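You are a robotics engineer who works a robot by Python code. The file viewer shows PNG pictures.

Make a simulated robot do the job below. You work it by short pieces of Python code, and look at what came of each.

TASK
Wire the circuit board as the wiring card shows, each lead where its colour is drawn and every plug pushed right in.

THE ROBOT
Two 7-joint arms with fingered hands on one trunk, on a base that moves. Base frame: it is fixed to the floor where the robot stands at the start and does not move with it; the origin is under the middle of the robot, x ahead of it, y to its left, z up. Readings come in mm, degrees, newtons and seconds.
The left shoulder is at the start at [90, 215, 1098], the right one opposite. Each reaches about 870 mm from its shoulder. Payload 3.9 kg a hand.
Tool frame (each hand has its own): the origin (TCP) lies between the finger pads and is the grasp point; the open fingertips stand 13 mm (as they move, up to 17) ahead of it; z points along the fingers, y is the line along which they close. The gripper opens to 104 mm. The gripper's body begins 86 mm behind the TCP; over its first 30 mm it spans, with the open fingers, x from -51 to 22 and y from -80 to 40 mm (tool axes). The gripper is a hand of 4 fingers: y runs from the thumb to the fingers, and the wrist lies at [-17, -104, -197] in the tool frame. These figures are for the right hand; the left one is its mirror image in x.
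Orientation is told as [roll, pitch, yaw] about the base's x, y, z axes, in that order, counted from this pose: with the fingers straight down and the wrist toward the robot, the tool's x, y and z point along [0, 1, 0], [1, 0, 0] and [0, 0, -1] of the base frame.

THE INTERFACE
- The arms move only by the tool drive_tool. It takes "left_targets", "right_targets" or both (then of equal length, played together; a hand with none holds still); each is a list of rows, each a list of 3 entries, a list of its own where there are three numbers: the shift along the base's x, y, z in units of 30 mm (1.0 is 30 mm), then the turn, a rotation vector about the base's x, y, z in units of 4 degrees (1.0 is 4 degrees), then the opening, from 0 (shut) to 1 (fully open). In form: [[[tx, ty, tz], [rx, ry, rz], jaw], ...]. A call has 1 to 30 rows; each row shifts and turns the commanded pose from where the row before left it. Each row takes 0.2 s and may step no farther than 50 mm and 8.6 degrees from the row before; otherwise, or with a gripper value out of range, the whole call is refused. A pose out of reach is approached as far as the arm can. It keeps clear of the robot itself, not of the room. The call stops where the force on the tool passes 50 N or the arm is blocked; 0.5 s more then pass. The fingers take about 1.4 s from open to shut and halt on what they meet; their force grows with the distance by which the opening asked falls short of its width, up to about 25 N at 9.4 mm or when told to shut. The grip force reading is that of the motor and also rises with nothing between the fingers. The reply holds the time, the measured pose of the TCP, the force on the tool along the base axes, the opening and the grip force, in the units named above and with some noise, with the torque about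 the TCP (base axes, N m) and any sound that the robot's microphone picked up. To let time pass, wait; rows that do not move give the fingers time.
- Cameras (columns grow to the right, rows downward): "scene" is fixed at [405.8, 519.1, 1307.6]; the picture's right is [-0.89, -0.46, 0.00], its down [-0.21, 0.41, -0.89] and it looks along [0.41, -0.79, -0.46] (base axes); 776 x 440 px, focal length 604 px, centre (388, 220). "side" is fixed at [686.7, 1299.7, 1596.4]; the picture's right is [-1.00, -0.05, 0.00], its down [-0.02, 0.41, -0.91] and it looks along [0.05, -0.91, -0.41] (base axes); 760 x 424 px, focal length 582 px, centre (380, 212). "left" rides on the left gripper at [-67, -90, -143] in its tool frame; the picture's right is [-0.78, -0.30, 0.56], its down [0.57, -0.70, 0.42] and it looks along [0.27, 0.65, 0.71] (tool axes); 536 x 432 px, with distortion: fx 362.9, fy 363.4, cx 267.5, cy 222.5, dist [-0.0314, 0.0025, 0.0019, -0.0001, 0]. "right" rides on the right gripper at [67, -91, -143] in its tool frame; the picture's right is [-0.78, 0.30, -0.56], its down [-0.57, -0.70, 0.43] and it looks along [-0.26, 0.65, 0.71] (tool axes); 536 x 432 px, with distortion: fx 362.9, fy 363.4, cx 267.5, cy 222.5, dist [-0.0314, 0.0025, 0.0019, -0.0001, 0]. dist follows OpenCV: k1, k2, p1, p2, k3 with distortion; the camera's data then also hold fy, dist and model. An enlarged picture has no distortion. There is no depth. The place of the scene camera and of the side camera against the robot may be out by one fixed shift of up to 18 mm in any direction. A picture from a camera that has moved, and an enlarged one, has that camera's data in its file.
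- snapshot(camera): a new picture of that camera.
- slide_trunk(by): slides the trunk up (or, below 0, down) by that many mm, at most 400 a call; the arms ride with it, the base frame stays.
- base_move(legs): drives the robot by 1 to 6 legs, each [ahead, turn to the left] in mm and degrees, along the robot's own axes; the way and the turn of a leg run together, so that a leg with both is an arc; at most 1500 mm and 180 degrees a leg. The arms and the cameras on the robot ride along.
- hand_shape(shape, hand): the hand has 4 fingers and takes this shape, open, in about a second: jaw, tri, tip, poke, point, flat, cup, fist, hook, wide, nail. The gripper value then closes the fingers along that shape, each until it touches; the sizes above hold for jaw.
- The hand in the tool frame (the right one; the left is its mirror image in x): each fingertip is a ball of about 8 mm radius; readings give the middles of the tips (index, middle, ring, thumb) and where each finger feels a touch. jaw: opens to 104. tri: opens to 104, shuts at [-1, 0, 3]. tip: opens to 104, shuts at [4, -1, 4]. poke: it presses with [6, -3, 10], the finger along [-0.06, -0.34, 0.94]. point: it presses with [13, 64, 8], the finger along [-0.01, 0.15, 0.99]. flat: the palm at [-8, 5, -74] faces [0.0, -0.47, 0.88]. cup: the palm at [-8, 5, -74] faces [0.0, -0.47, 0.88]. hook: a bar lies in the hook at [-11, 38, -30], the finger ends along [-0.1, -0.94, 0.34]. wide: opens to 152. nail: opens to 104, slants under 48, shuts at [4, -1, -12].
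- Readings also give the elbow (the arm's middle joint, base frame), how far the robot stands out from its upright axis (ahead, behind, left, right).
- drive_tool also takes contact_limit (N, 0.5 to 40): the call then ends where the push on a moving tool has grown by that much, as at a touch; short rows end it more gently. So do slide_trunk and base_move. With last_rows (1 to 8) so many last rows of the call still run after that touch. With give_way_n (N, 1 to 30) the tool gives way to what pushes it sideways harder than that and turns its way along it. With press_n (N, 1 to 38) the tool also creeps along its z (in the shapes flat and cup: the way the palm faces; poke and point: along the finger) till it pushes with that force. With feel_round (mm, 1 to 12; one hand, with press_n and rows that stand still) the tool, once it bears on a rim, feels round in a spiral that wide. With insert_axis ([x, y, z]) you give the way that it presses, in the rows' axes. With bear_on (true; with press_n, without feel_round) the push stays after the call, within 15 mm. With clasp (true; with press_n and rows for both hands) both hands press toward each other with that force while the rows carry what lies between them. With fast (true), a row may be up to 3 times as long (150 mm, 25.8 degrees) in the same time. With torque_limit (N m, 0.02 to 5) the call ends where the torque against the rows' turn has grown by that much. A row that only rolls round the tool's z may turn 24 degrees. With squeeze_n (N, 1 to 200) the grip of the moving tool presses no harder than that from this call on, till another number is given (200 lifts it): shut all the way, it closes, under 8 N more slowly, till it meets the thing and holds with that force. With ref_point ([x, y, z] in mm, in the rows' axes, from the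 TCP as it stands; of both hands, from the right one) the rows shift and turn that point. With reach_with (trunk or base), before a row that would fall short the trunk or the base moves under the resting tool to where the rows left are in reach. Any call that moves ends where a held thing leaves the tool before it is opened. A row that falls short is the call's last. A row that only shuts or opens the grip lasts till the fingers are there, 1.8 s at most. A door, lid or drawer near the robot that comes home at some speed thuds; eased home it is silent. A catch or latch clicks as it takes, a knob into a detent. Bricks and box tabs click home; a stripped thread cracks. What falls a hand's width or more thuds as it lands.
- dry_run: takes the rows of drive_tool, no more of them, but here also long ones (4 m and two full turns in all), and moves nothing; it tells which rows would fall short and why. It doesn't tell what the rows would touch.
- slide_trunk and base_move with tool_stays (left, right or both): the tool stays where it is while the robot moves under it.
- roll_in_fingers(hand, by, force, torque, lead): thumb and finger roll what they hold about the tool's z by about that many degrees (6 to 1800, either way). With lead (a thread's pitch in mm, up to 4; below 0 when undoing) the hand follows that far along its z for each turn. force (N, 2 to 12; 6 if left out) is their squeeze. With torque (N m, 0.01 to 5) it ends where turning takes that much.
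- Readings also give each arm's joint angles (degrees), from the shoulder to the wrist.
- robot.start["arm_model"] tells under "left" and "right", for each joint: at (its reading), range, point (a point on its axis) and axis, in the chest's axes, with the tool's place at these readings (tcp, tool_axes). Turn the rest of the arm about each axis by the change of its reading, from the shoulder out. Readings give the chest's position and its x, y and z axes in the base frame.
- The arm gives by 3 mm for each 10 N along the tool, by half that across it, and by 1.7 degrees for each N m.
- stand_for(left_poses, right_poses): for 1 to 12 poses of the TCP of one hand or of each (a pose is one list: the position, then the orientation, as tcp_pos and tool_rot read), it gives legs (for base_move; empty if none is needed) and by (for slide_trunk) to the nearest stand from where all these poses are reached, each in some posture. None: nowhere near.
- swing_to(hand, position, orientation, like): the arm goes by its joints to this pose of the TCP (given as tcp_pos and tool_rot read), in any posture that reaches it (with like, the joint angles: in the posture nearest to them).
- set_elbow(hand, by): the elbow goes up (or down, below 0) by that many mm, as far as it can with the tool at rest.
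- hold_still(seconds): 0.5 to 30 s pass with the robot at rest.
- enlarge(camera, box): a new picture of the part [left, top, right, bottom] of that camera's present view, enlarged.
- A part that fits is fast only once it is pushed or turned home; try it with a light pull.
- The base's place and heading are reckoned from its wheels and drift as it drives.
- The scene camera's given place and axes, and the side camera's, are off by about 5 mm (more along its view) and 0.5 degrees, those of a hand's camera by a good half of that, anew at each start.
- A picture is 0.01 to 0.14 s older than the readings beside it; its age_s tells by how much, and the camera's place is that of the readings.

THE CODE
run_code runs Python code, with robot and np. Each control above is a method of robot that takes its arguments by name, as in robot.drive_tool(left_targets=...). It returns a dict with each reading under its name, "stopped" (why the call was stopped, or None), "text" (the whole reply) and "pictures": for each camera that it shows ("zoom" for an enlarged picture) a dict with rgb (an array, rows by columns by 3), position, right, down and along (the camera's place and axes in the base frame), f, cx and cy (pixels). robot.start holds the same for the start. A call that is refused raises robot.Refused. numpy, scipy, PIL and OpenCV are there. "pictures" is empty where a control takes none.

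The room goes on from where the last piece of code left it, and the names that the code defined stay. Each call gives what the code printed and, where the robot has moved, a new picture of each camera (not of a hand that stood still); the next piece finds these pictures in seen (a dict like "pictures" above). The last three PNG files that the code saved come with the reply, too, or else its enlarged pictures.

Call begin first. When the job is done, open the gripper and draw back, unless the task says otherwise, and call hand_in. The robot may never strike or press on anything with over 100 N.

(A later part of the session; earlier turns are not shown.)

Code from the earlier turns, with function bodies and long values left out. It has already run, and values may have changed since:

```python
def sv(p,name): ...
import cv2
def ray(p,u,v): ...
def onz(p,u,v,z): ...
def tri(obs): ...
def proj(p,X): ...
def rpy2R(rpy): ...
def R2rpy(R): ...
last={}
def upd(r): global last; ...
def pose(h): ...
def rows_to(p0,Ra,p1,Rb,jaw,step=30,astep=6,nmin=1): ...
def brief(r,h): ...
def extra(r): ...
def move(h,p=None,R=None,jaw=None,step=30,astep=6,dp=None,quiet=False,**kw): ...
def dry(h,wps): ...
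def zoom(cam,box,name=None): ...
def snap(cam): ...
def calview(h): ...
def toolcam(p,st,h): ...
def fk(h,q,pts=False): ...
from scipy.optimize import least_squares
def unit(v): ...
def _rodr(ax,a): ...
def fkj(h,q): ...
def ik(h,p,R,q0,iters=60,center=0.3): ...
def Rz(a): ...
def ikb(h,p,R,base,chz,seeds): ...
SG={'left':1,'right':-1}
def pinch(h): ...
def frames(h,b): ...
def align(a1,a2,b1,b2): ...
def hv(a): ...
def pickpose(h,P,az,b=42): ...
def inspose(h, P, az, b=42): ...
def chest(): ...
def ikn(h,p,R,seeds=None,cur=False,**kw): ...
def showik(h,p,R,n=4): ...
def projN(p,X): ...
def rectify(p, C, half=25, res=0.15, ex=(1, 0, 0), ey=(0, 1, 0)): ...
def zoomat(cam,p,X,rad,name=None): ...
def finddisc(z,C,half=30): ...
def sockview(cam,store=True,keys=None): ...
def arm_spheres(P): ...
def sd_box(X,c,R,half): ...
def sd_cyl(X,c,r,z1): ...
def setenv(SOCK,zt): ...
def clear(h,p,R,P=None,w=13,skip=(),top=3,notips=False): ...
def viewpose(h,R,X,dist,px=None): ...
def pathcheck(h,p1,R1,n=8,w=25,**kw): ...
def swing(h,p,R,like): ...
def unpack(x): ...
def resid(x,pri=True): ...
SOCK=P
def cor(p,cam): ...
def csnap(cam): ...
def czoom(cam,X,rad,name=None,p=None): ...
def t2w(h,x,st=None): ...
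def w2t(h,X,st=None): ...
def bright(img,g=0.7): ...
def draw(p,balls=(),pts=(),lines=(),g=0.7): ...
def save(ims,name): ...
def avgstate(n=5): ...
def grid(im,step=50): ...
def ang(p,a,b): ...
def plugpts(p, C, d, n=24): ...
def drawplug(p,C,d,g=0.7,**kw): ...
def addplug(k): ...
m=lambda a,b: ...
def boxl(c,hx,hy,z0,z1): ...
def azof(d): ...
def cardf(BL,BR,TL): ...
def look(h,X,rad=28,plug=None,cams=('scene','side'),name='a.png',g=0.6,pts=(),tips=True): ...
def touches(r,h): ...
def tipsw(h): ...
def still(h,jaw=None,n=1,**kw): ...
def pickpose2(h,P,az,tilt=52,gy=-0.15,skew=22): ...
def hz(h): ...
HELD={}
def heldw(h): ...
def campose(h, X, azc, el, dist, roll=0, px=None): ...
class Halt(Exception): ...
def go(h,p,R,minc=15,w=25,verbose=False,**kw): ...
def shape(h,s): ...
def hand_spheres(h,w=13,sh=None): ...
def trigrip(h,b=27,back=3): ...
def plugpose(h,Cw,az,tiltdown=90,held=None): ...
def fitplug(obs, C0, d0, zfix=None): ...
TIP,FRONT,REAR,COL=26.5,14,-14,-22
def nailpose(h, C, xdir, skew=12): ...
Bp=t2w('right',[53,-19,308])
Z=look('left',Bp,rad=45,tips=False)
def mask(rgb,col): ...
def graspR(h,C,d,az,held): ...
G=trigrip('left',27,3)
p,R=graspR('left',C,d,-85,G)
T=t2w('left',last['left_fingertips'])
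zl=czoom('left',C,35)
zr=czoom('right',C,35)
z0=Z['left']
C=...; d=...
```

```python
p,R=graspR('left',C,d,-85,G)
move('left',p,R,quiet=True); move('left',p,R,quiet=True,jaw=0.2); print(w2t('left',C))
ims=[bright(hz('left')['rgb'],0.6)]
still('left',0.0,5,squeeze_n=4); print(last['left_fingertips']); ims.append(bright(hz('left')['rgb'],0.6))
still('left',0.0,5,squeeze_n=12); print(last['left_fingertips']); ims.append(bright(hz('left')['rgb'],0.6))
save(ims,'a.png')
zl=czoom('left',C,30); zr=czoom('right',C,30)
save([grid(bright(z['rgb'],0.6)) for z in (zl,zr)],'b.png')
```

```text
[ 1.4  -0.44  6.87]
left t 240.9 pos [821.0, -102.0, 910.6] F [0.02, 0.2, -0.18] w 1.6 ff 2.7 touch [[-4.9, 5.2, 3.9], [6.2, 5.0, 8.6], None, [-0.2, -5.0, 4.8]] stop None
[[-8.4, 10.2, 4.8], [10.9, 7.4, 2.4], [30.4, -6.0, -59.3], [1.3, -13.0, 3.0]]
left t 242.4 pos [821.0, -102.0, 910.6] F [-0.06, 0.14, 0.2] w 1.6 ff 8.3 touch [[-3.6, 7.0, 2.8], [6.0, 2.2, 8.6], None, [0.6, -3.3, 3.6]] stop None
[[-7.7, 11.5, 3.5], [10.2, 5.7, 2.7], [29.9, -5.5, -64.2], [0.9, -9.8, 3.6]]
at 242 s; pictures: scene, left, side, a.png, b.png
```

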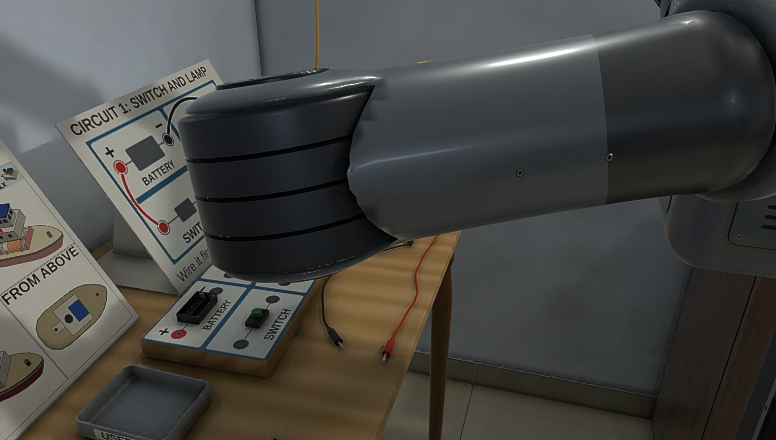

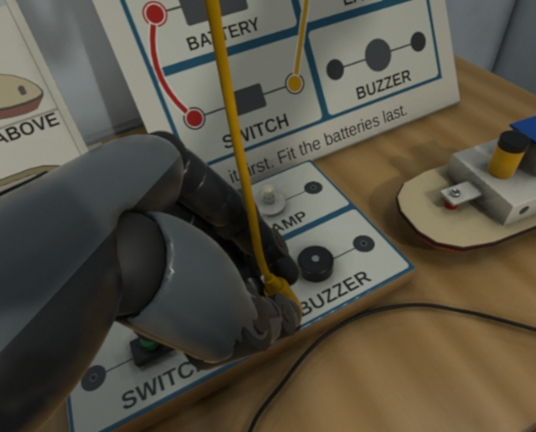

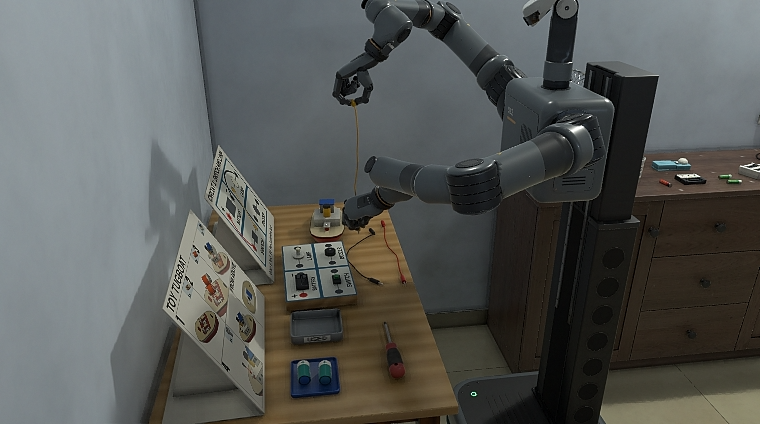

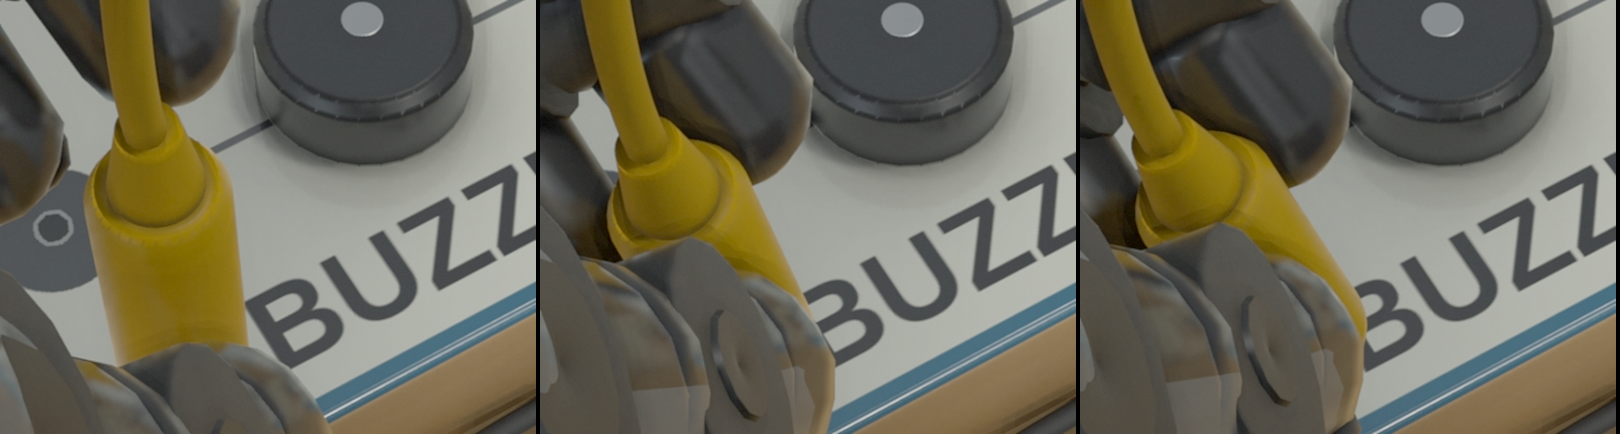

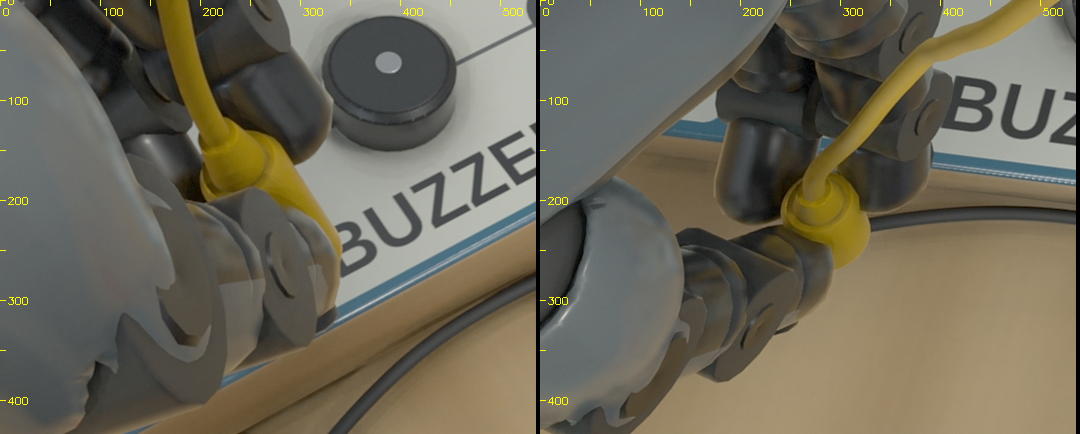

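```python
C,d=fitplug([(zl,217,137,COL),(zl,238,165,REAR),(zr,274,193,COL),(zr,280,207,REAR),(zr,297,238,FRONT)],C,[0,0,-1])
HELD['left']=(w2t('left',C),pose('left')[1].T@d); print(HELD['left'])
def tiltR(h,az,t):   # index side toward az, ring side down by t
    return plugpose(h,[0,0,0],az,held=trigrip(h,t))[1]
go('right',np.array([840,-240,1170.]),tiltR('right',88,15),step=12,astep=3,w=8,verbose=True)
go('left',np.array([830,-75,1000.]),tiltR('left',-85,20),step=12,astep=3,w=8,verbose=True)
go('right',np.array([840,-290,1060.]),tiltR('right',90,35),step=12,astep=3,w=8,verbose=True)
go('left',np.array([835,-60,1110.]),tiltR('left',-85,10),step=12,astep=3,w=8,verbose=True)
print(last['right_joint angles'],last['left_joint angles'],last.get('left_touch'),last.get('right_touch'))
for t in (40,55): 
    print(t,pathcheck('right',np.array([835,-190,930.]),tiltR('right',90,t)),dry('right',[(np.array([835,-190,930.]),tiltR('right',90,t))])['text'].split('\n')[0])
```

```text
fit [ 820.69 -106.88  904.95] [ 0.   -0.29 -0.96] az -89.3 res [0.94 1.29 1.05 1.21 0.06]
(array([-1.43, -0.84,  7.28]), array([ 0.22, -0.04,  0.97]))
path ((339.2, 'boat', 'ring'), 26, array([  95.,  105.,  -76.,  118.,  -86.,   63., -123.])) | every row is in reach
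path ((116.6, 'board', 'mid'), 32, array([  92.,   51.,  -86.,  104., -114.,   49.,  -95.])) | every row is in reach
path ((212.1, 'boat', 'ring'), 14, array([  77.,  119.,  -95.,  121.,  -58.,   21., -158.])) | every row is in reach
path ((201.7, 'sw', 'mid'), 40, array([ 105.,   53.,  -83.,   99.,  -99.,   63., -109.])) | every row is in reach
[97.0, 119.9, -113.0, 121.1, -63.4, 24.3, -154.9] [97.4, 51.6, -74.0, 99.5, -103.8, 68.2, -109.9] [[-4.6, 7.2, 3.3], [4.7, 4.7, 4.7], None, [-0.2, -3.2, 3.1]] [[5.1, 1.3, -9.6], None, None, [1.8, -7.9, -9.8]]
40 ((131.8, 'boat', 'ring'), 18, array([  50.,   93.,  -71.,  119., -125.,   16.,  -90.])) every row is in reach
55 ((114.4, 'boat', 'ring'), -43, array([  -5.,   68.,  -19.,  110.,  -85.,   17., -150.])) right hand would fall short: row 1 (row 1: joint 3, 7 at its end (1 is at the shoulder); short by 104.0 mm and 13.0 degrees; another posture of the arm reaches the last pose; with reach_with the robot looks for a place from which the rows are in reach)
at 252 s; pictures: scene, right, left, side
```

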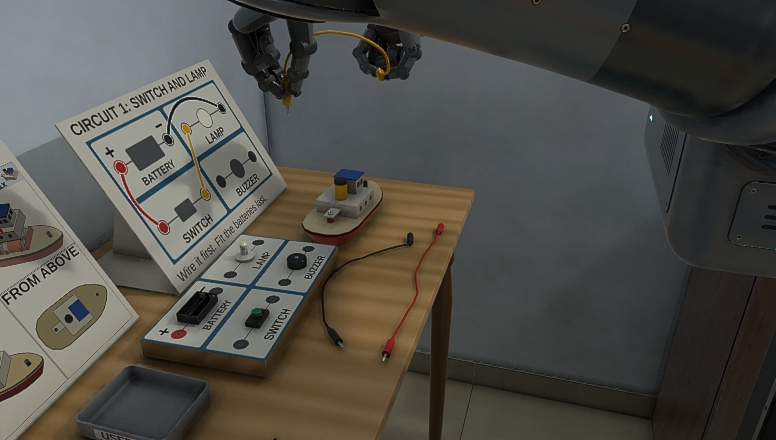

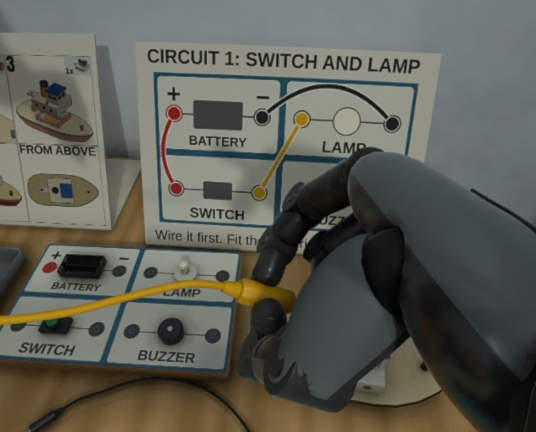

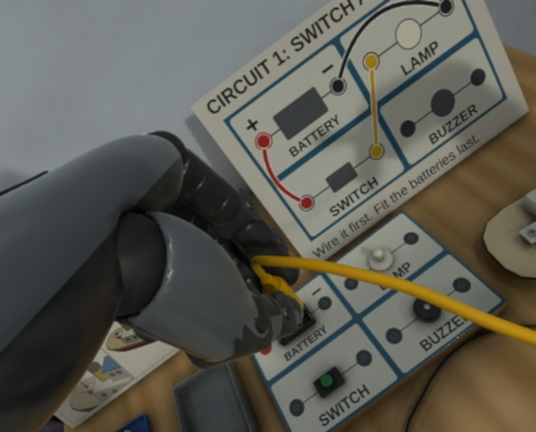

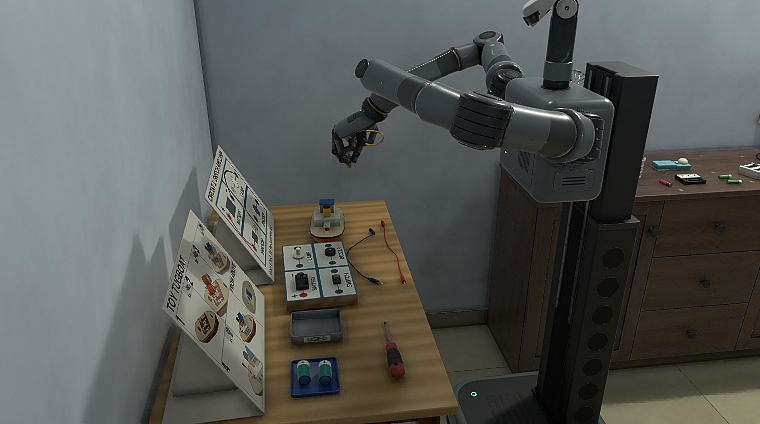

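```python
go('right',np.array([835,-175,925.]),tiltR('right',85,36),step=12,astep=3,w=8,verbose=True)
a=bright(snap('scene')['rgb'])
still('right',0.35,3)
R=pose('right')[1]
go('right',pose('right')[0]-R[:,2]*45+[0,-35,0],R,step=10)
go('right',np.array([835,-260,930.]),tiltR('right',80,25),step=15)
shape('right','tri'); still('right',0.42,2)
upd(robot.hold_still(seconds=3))
print(last['right_joint angles'],last.get('left_touch'))
save(a,'a.png')
```

```text
path ((132.9, 'boat', 'ring'), 20, array([  50.,   89.,  -67.,  123., -137.,   31.,  -76.])) | every row is in reach
right t 256.8 pos [834.8, -174.0, 924.9] F [0.07, 0.17, -0.17] w 36.8 ff 0.1 touch None stop None
right t 263.6 pos [834.1, -261.3, 930.1] F [-0.04, 0.04, 0.0] w 43.3 ff 0.0 touch None stop None
[93.9, 99.3, -114.0, 125.2, -132.0, 30.9, -77.7] [[-3.2, 7.6, 3.7], [6.0, 0.8, 5.1], None, [0.0, -2.6, 2.8]]
at 267 s; pictures: scene, right, side, a.png
```

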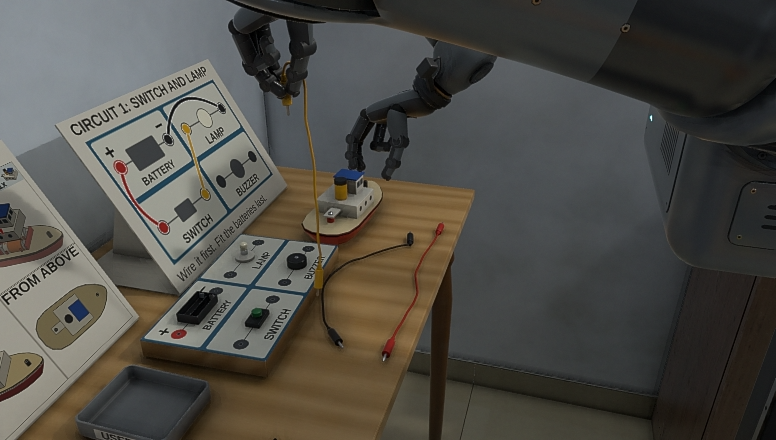

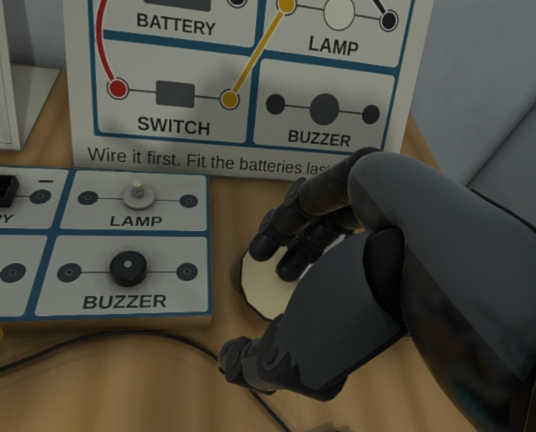

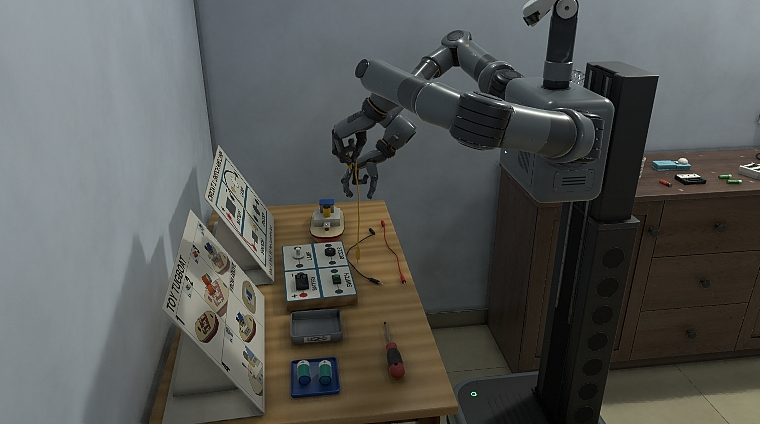

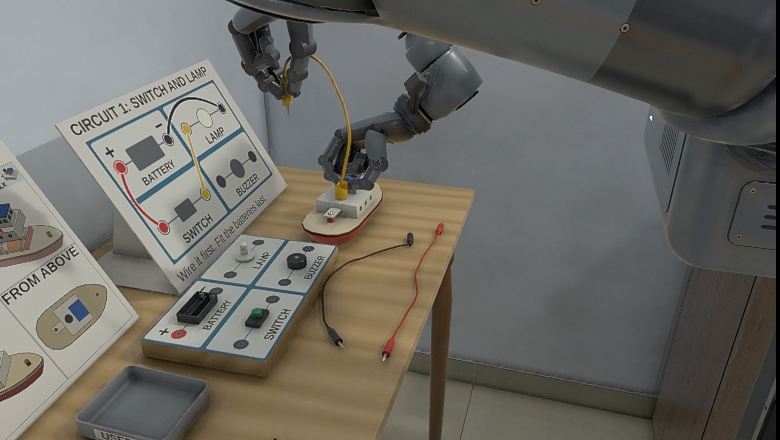

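```python
ps=csnap('scene');pd=csnap('side')
A,e=tri([(ps,318.5,279),(pd,359,255)]); print(A,e)
go('left',pose('left')[0]+[0,0,50],pose('left')[1],step=8)
A=A+[0,0,50]
GR=trigrip('right',24,3)
p,R=graspR('right',A,[0,0,-1],85,GR)
go('right',p-hv(85)*80+[0,0,5],R,step=15,verbose=True)
upd(robot.hold_still(seconds=3))
Z=look('right',A,rad=35,tips=False)
```

```text
[819.05 -78.51 829.35] [1.3, 1.3]
path ((91.7, 'board', 'mid'), 18, array([  53.,   80.,  -70.,  125., -142.,   49.,  -76.])) | every row is in reach
at 274 s; pictures: scene, right, left, side, a.png, b.png
```

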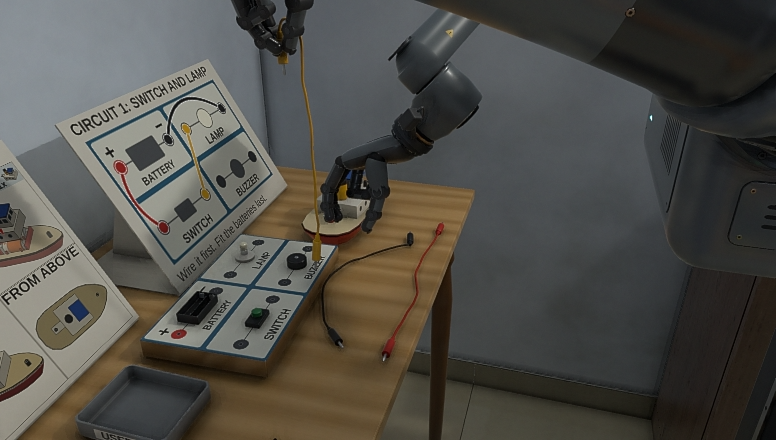

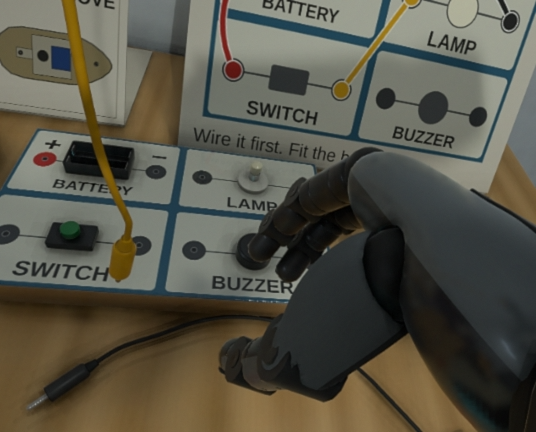

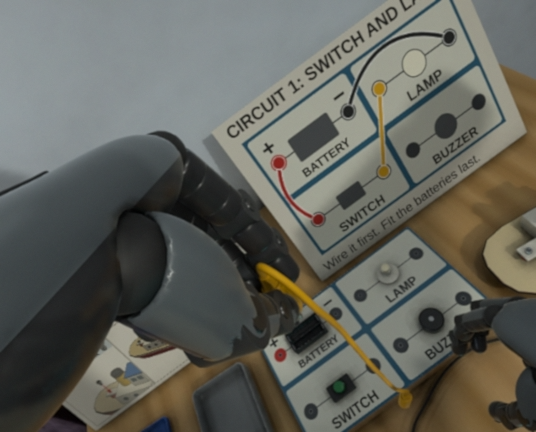

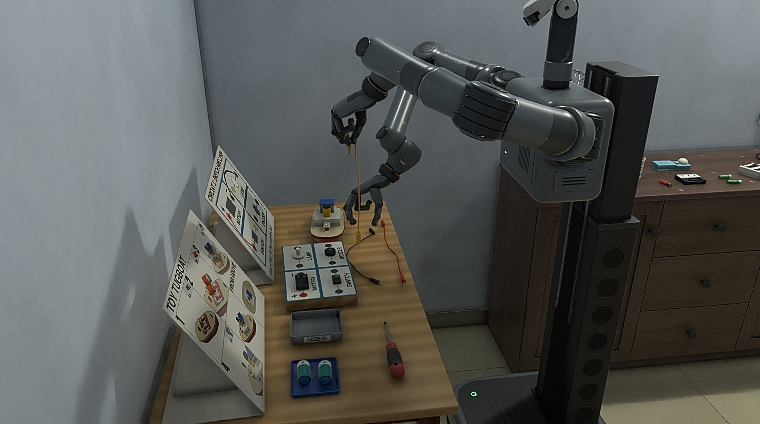

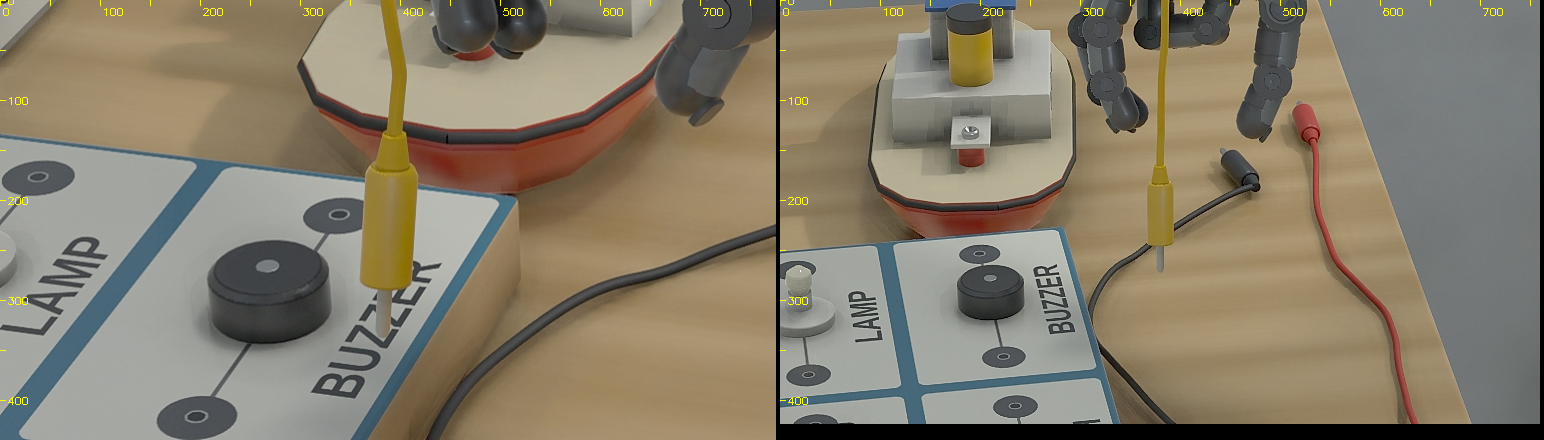

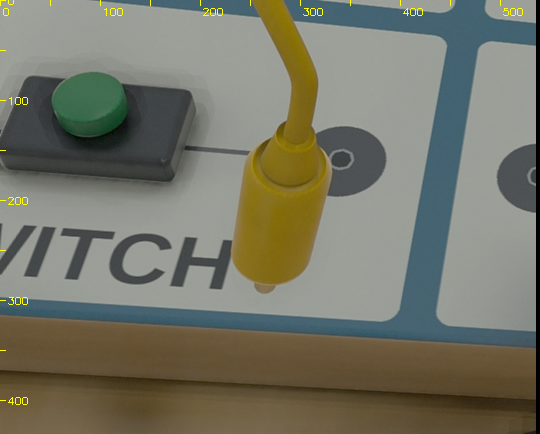

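```python
zs,zd,zr0=Z['scene'],Z['side'],Z['right']
C,d=fitplug([(zs,395,134,COL),(zs,392,172,REAR),(zs,386,279,FRONT),(zs,383,330,TIP),(zd,381,168,COL),(zd,380,241,FRONT),(zd,380,268,TIP),(zr0,296,135,COL),(zr0,289,167,REAR),(zr0,271,254,FRONT),(zr0,264,284,TIP)],A,[0,0,-1])
p,R=graspR('right',C,d,85,GR)
go('right',p-hv(85)*30,R,jaw=0.36,step=15)
go('right',p,R,step=8); move('right',p,R,quiet=True)
T=t2w('right',last['right_fingertips'])
zr=czoom('right',C,30); zs=czoom('scene',C,30)
save([grid(drawplug(z,C,d,balls=[(T[i],7) for i in (0,1,3)])) for z in (zr,zs)],'a.png')
print(w2t('right',C),GR,last['right_fingertips'])
```

```text
fit [819.9  -78.97 878.08] [-0.    0.2  -0.98] az 90.8 res [0.49 1.38 0.42 0.4  1.61 0.7  0.62 1.39 0.83 0.69 1.25]
[-2.27 -0.16  5.17] (array([-2.22, -0.5 ,  6.24]), array([-0.41,  0.  ,  0.91])) [[9.1, 26.8, 4.4], [-11.0, 27.3, 3.7], [-30.6, -6.8, -53.3], [0.0, -26.4, 3.8]]
at 277 s; pictures: scene, right, side, a.png
```

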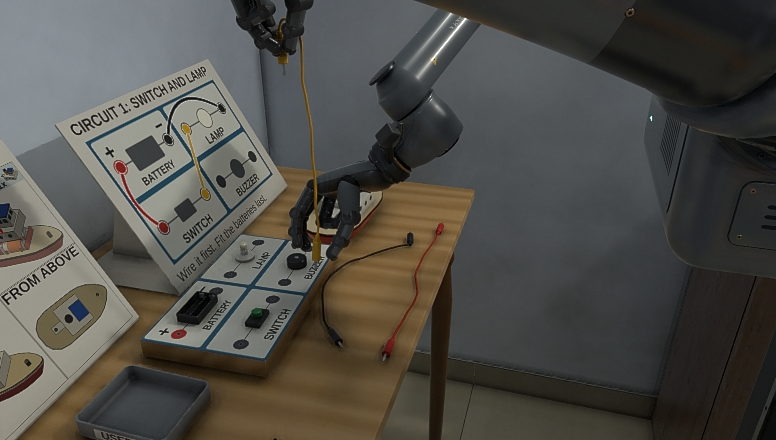

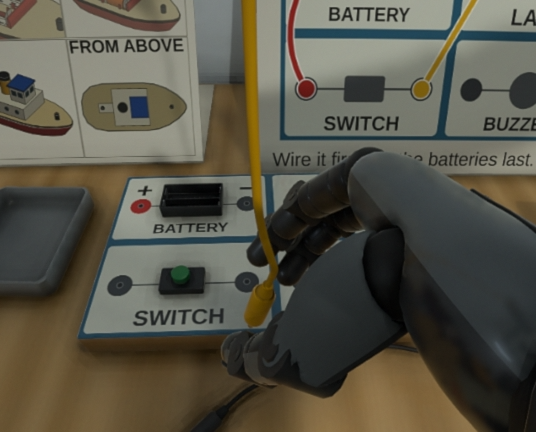

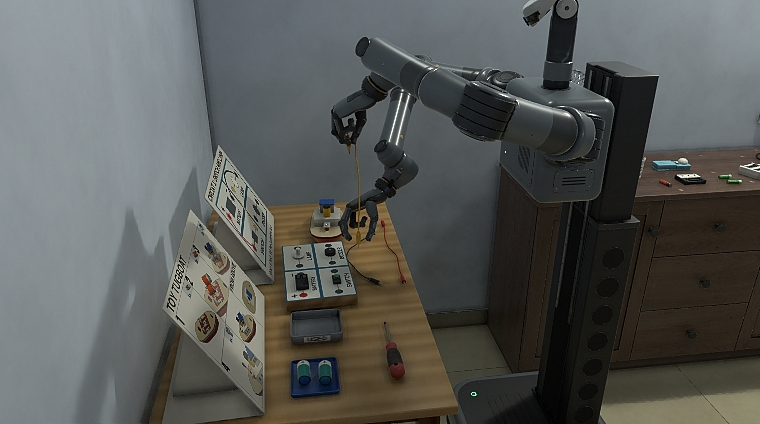

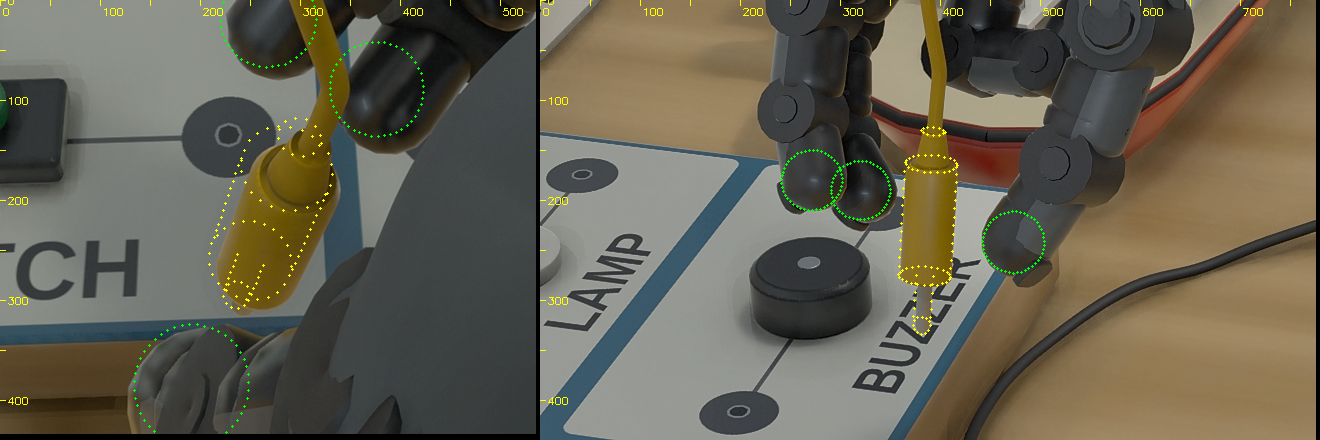

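```python
move('right',dp=[0,0,1],quiet=True,jaw=0.2)
still('right',0.0,5,squeeze_n=4)
still('right',0.0,5,squeeze_n=12); print(last['right_fingertips'])
HELD['right']=trigrip('right',10,3)
# left hand comes down to the left of the right hand
go('left',np.array([850,20,1060.]),tiltR('left',-85,12),step=12,w=8)
go('right',np.array([835,-130,900.]),tiltR('right',85,15),step=12,w=8)
go('left',np.array([880,70,930.]),tiltR('left',-85,12),step=12,w=8)
print(last.get('left_touch'),last.get('right_touch'))
ZL={c:czoom(c,heldw('left')[0]-[0,0,5],32) for c in ('scene','side','right','left')}
ZR={c:czoom(c,heldw('right')[0]-[0,0,5],32) for c in ('scene','side','right','left')}
save([grid(drawplug(ZL[c],*heldw('left'))) for c in ('scene','right','left')],'a.png')
save([grid(drawplug(ZR[c],*heldw('right'))) for c in ('scene','right','left')],'b.png')
```

```text
right t 279.2 pos [820.0, -80.2, 884.8] F [-0.06, 0.16, 0.08] w 1.8 ff 4.0 touch [[3.3, 2.9, 1.8], [-7.6, 4.9, 4.6], None, [0.1, -5.4, 3.3]] stop None
right t 280.3 pos [820.1, -80.2, 884.8] F [-0.07, -0.06, 0.24] w 2.1 ff 11.9 touch [[3.1, 3.8, 2.2], [-7.2, 4.4, 5.7], None, [-1.2, -5.3, 2.7]] stop None
[[6.8, 5.5, 3.3], [-10.6, 8.8, 3.5], [-30.9, -3.4, -63.9], [0.2, -10.0, 2.1]]
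[[-3.7, 8.2, 3.5], [5.1, 1.4, 3.5], None, [0.3, -2.1, 3.4]] [[3.2, 4.1, 2.0], [-7.4, 4.7, 5.0], None, [-0.8, -3.8, 3.7]]
at 287 s; pictures: scene, right, left, side, a.png, b.png
```

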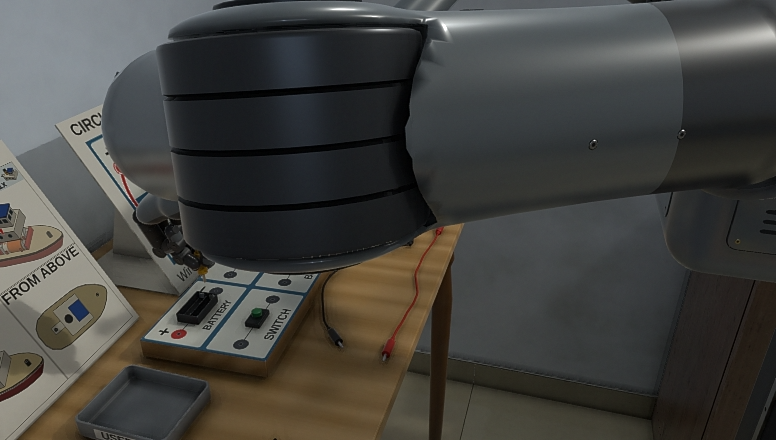

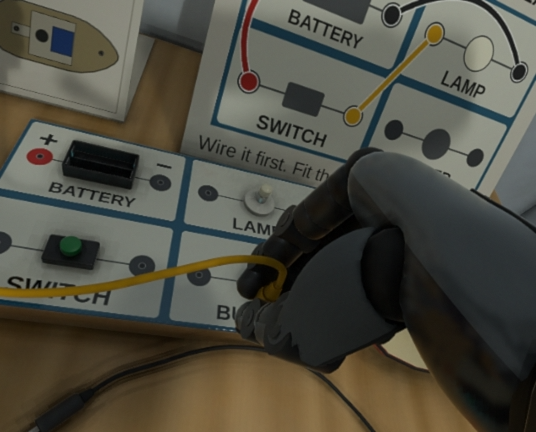

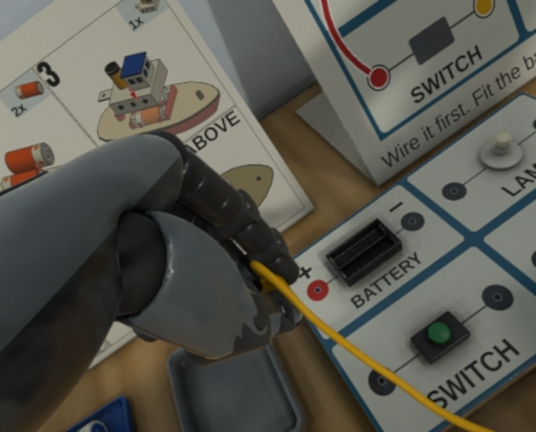

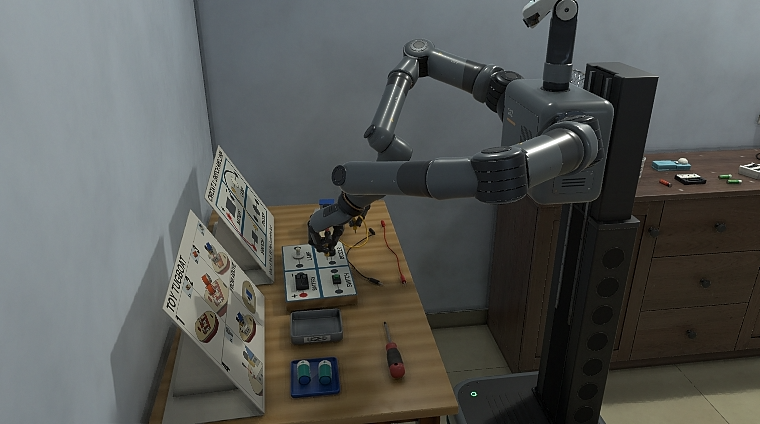

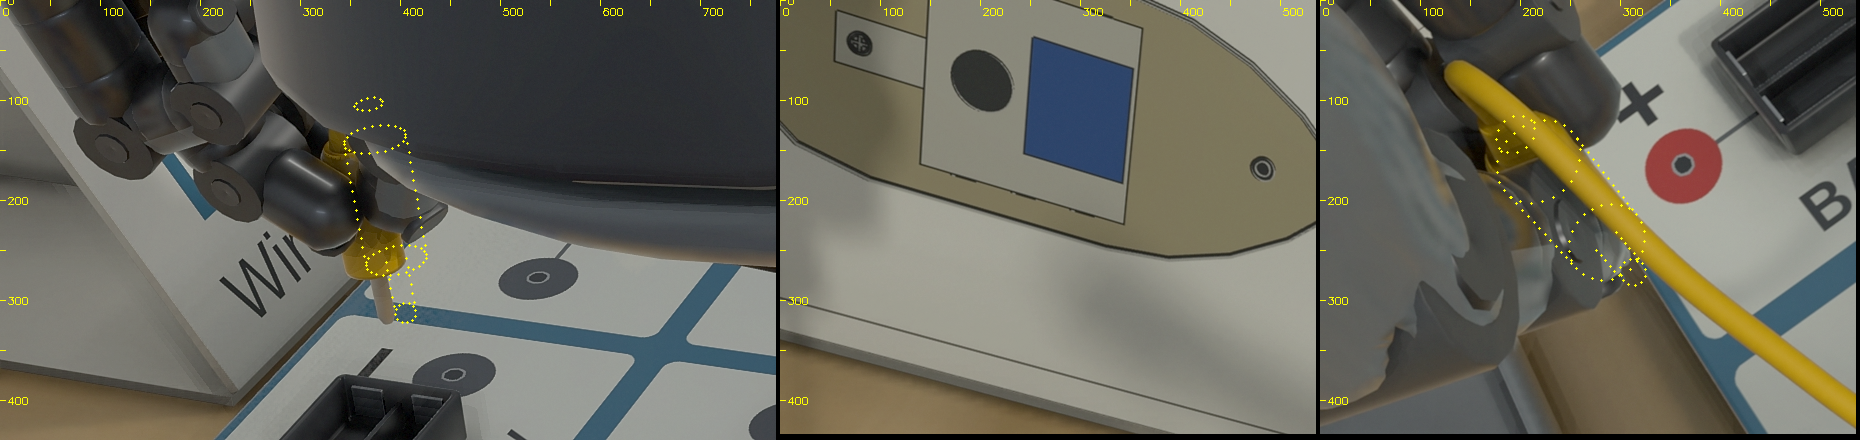

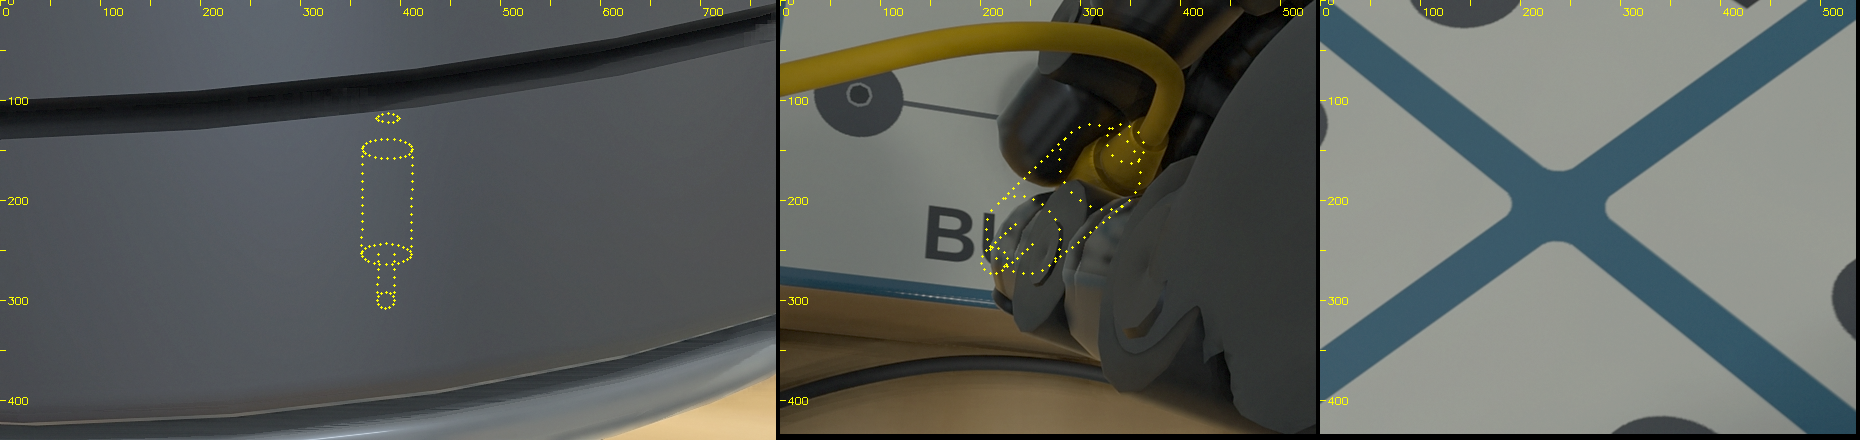

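```python
C,d=fitplug([(ZL['scene'],338,152,COL),(ZL['scene'],374,268,FRONT),(ZL['scene'],387,317,TIP),(ZL['left'],180,128,COL)],*heldw('left'))
HELD['left']=(w2t('left',C),pose('left')[1].T@d); print(HELD['left'])
S_=SOCK['lampL']
for az in (-105,-90,-75,-60):
    p,R=plugpose('left',S_+[0,0,14],az); o=ikn('left',p,R,cur=True); print(az,R2rpy(R).round(0),clear('left',p,R,w=10,top=4),[(round(m),q.round(0),P_[3].round(0)) for m,q,P_ in o])
print(last['left_elbow'])
```

```text
fit [888.48  68.08 912.89] [ 0.09 -0.22 -0.97] az -67.1 res [1.05 0.93 0.68 0.9 ]
(array([-1.34,  8.87, 16.84]), array([-0.03,  0.07,  1.  ]))
-105 [  2.   4. -15.] [(18.8, 'board', 'index'), (21.4, 'lamp', 'index'), (48.7, 'table', 'index'), (52.8, 'bat', 'thumb')] [(10, array([  79.,   12.,  -91.,   36.,  -95.,   39., -162.]), array([ 622.,  132., 1149.]))]
-90 [2. 4. 0.] [(18.8, 'board', 'index'), (25.9, 'lamp', 'index'), (48.7, 'table', 'index'), (53.2, 'bat', 'mid')] [(32, array([  83.,    9.,  -95.,   36., -102.,   44., -138.]), array([ 625.,  114., 1160.]))]
-75 [ 2.  4. 15.] [(18.8, 'board', 'index'), (28.5, 'lamp', 'index'), (48.7, 'table', 'index'), (51.7, 'bat', 'mid')] [(27, array([  84.,    4.,  -96.,   31., -106.,   51., -121.]), array([ 624.,   87., 1160.]))]
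-60 [ 2.  4. 30.] [(18.8, 'board', 'index'), (29.9, 'lamp', 'index'), (48.7, 'table', 'index'), (48.8, 'bat', 'mid')] [(16, array([  84.,   -5.,  -94.,   18., -109.,   59., -111.]), array([ 615.,   45., 1149.]))]
[529.4, 331.4, 1222.1]
at 287 s; pictures: none, as the robot has not moved
```

```python
def fitplug(obs,C0,d0,zfix=None,tips=None,wt=0.5):
    C0=np.array(C0,float);d0=unit(d0);a=unit(np.cross(d0,[0.3,0.5,0.8]));b=np.cross(d0,a)
    def f(x):
        C=C0+x[:3];d=unit(d0+a*x[3]+b*x[4]);r=[]
        for p,u,v,s in obs:
            o,e=ray(p,u,v);X=C+d*s-o; r+=list(X-e*(X@e))
        if zfix is not None: r+=[3*(C[2]-zfix),60*d[2]]
        if tips is not None:
            for T in tips: v=T-C; r.append(wt*(np.linalg.norm(v-d*(v@d))-11.3))
        r+=list(x[:3]*0.02)+list(x[3:]*0.3)
        return r
    s=least_squares(f,np.zeros(5)); x=s.x; C=C0+x[:3];d=unit(d0+a*x[3]+b*x[4])
    print('fit',C,d,'az',round(azof(d),1),'res',np.linalg.norm(np.reshape(s.fun[:3*len(obs)],(-1,3)),axis=1), '' if tips is None else s.fun[3*len(obs):3*len(obs)+len(tips)]/wt); return C,d
def tips3(h): return t2w(h,last[h+'_fingertips'])[[0,1,3]]
def sethold(h,C,d): HELD[h]=(w2t(h,C),pose(h)[1].T@d); print('held',h,HELD[h])
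HELD['left']=(np.array([0,1.5,7.]),unit([0.15,0,1]))
C,d=fitplug([(ZL['scene'],338,152,COL),(ZL['scene'],374,268,FRONT),(ZL['scene'],387,317,TIP)],*heldw('left'),tips=tips3('left'),wt=1); sethold('left',C,d)
go('right',np.array([850,-215,885.]),tiltR('right',85,30),step=12,w=8,verbose=True)
p,R=plugpose('left',S_+[0,0,28.5+45],-85)
go('left',p*[1,1,0]+[-30,20,915],R,step=12,w=8,verbose=True)
go('left',p,R,step=10,w=8,verbose=True)
r=upd(robot.set_elbow(hand='left',by=120)); extra(r); print(r['left_elbow'],r['left_joint angles'])
def look2(h,X,rad=35,cams=None,pts=(),name='a.png'):
    o='right' if h=='left' else 'left'; cams=cams or ('scene',o); Z={c:czoom(c,X,rad) for c in cams}
    save([grid(drawplug(Z[c],*heldw(h),pts=pts)) for c in cams],name); return Z
Z=look2('left',S_+[0,0,45],50,pts=[S_]); Z.update(look2('left',S_+[0,0,45],50,cams=('side',),pts=[S_],name='b.png'))
```

```text
fit [884.95  70.31 915.03] [ 0.13 -0.22 -0.97] az -58.8 res [0.81 1.   0.72] [-0.33 -0.9   0.6 ]
held left (array([ 0.71,  5.55, 14.23]), array([-0.03,  0.11,  0.99]))
path ((80.1, 'boat', 'mid'), 24, array([  50.,   89.,  -71.,  118., -136.,   29.,  -82.])) | every row is in reach
path ((101.2, 'bat', 'mid'), 45, array([  92.,   23.,  -93.,   57., -102.,   55., -127.])) | every row is in reach
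path ((55.1, 'lamp', 'index'), 34, array([  88.,   11.,  -93.,   38., -100.,   52., -135.])) | every row is in reach
   > left_touch: [[-3.7, 6.7, 4.2], [5.0, 2.1, 3.5], -, [-0.4, -1.7, 3.1]]
   > left hand out of reach, approached as far as the arm can: row 1
   > right_touch: [[3.1, 3.5, 4.0], [-7.8, 6.2, 4.8], -, [0.0, -1.9, 3.5]]
[630.0, 74.3, 1242.9] [103.2, 4.8, -136.2, 39.5, -50.4, 37.6, -138.9]
at 296 s; pictures: scene, right, left, side, a.png, b.png
```

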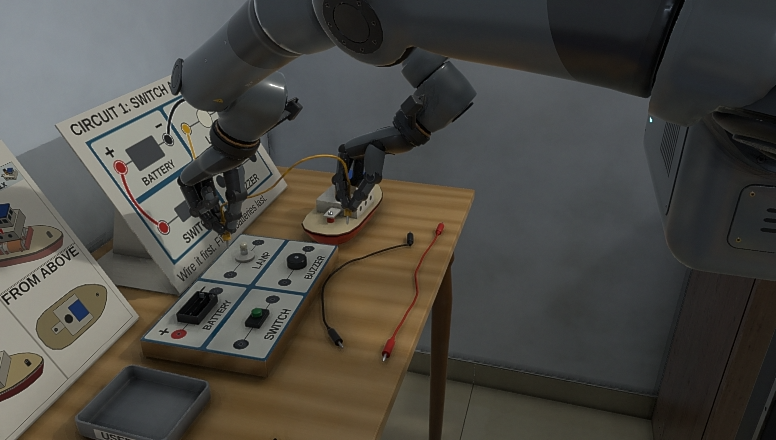

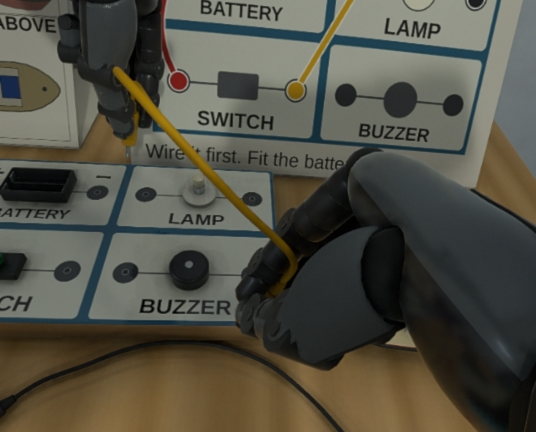

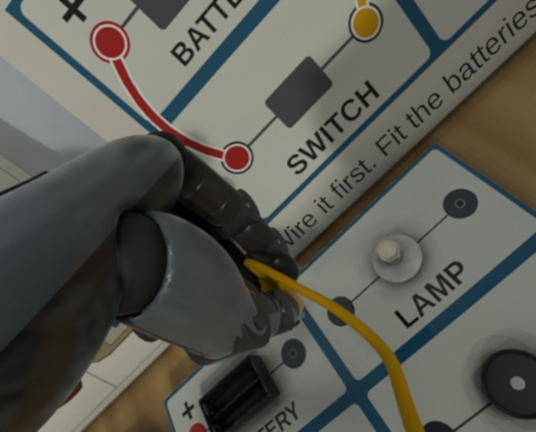

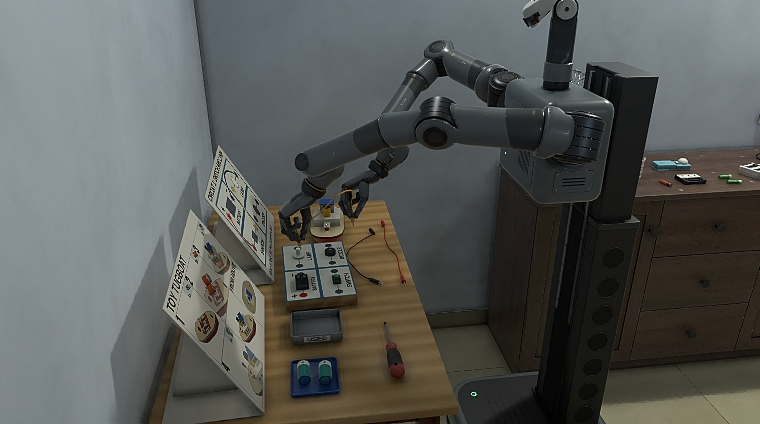

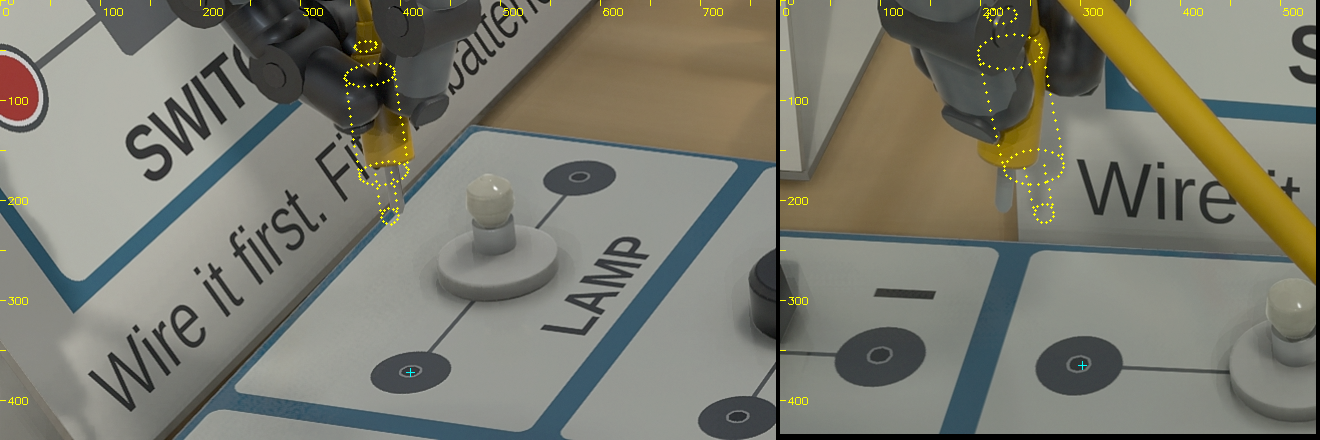

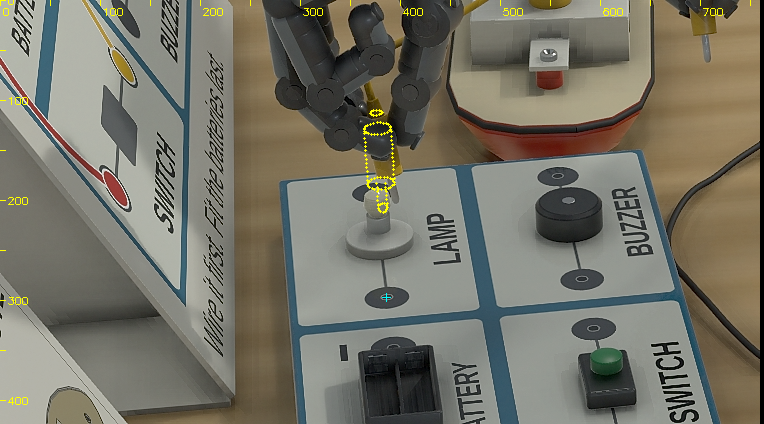

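```python
def fitplug(obs,C0,d0,zfix=None,tips=None,wt=0.5):
    # s: number = point on the axis; 'a' = anywhere on the axis; 'e' = on the body's outline
    C0=np.array(C0,float);d0=unit(d0);a=unit(np.cross(d0,[0.3,0.5,0.8]));b=np.cross(d0,a)
    RS=[(ray(p,u,v),s) for p,u,v,s in obs]
    def f(x):
        C=C0+x[:3];d=unit(d0+a*x[3]+b*x[4]);r=[]
        for (o,e),s in RS:
            if isinstance(s,str):
                n=unit(np.cross(e,d)); t=(C-o)@n; r+=[t if s=='a' else abs(t)-5.9,0,0]
            else: X=C+d*s-o; r+=list(X-e*(X@e))
        if zfix is not None: r+=[3*(C[2]-zfix),60*d[2]]
        if tips is not None:
            for T in tips: v=T-C; r.append(wt*(np.linalg.norm(v-d*(v@d))-11.3))
        r+=list(x[:3]*0.02)+list(x[3:]*0.3)
        return r
    s=least_squares(f,np.zeros(5)); x=s.x; C=C0+x[:3];d=unit(d0+a*x[3]+b*x[4])
    print('fit',C,d,'az',round(azof(d),1),'res',np.linalg.norm(np.reshape(s.fun[:3*len(obs)],(-1,3)),axis=1), '' if tips is None else s.fun[3*len(obs):3*len(obs)+len(tips)]/wt); return C,d
def crop(p,X,half=130,up=2):
    u,v=proj(p,X); H,W=p['rgb'].shape[:2]; hw=int(half*0.7)
    u0=int(np.clip(u-hw,0,W-2*hw)); v0=int(np.clip(v-half,0,H-2*half))
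    q=dict(p); q['rgb']=cv2.resize(np.asarray(p['rgb'])[v0:v0+2*half,u0:u0+2*hw].astype('uint8'),None,fx=up,fy=up,interpolation=cv2.INTER_CUBIC)
    q['f']=p['f']*up; q['cx']=(p['cx']-u0+0.5)*up-0.5; q['cy']=(p['cy']-v0+0.5)*up-0.5
    if 'fy' in p: q['fy']=p['fy']*up
    return q
def close(cams,X,rad=33,name='a.png',plug=None,g=0.55,pts=()):
    # same-size tiles, 500 px apart in the saved picture
    Z={};ims=[]
    for c in cams:
        z=czoom(c,X,rad); dist=(np.array(X)-z['position'])@z['along']; half=int(min(z['f']*rad/dist,z['rgb'].shape[0]/2-1))
        z=crop(z,X,half,1); k=600/z['rgb'].shape[0]
        q=dict(z); q['rgb']=cv2.resize(z['rgb'],None,fx=k,fy=k,interpolation=cv2.INTER_CUBIC); q['f']=z['f']*k; q['cx']=(z['cx']+0.5)*k-0.5; q['cy']=(z['cy']+0.5)*k-0.5
        if 'fy' in z: q['fy']=z['fy']*k
        Z[c]=q
    tiles(Z,name,plug,g,pts); return Z
def tiles(Z,name='a.png',plug=None,g=0.55,pts=()):
    ims=[]
    for c,q in Z.items():
        im=grid(drawplug(q,*plug,g=g,pts=pts) if plug else draw(q,g=g,pts=pts))[:600,:496]; ims.append(np.pad(im,((0,600-im.shape[0]),(0,496-im.shape[1]),(0,0))))
    save(ims,name)
Z=close(('scene','right','side'),heldw('left')[0]+[-2,4,0])
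```

```text
at 296 s; pictures: a.png
```

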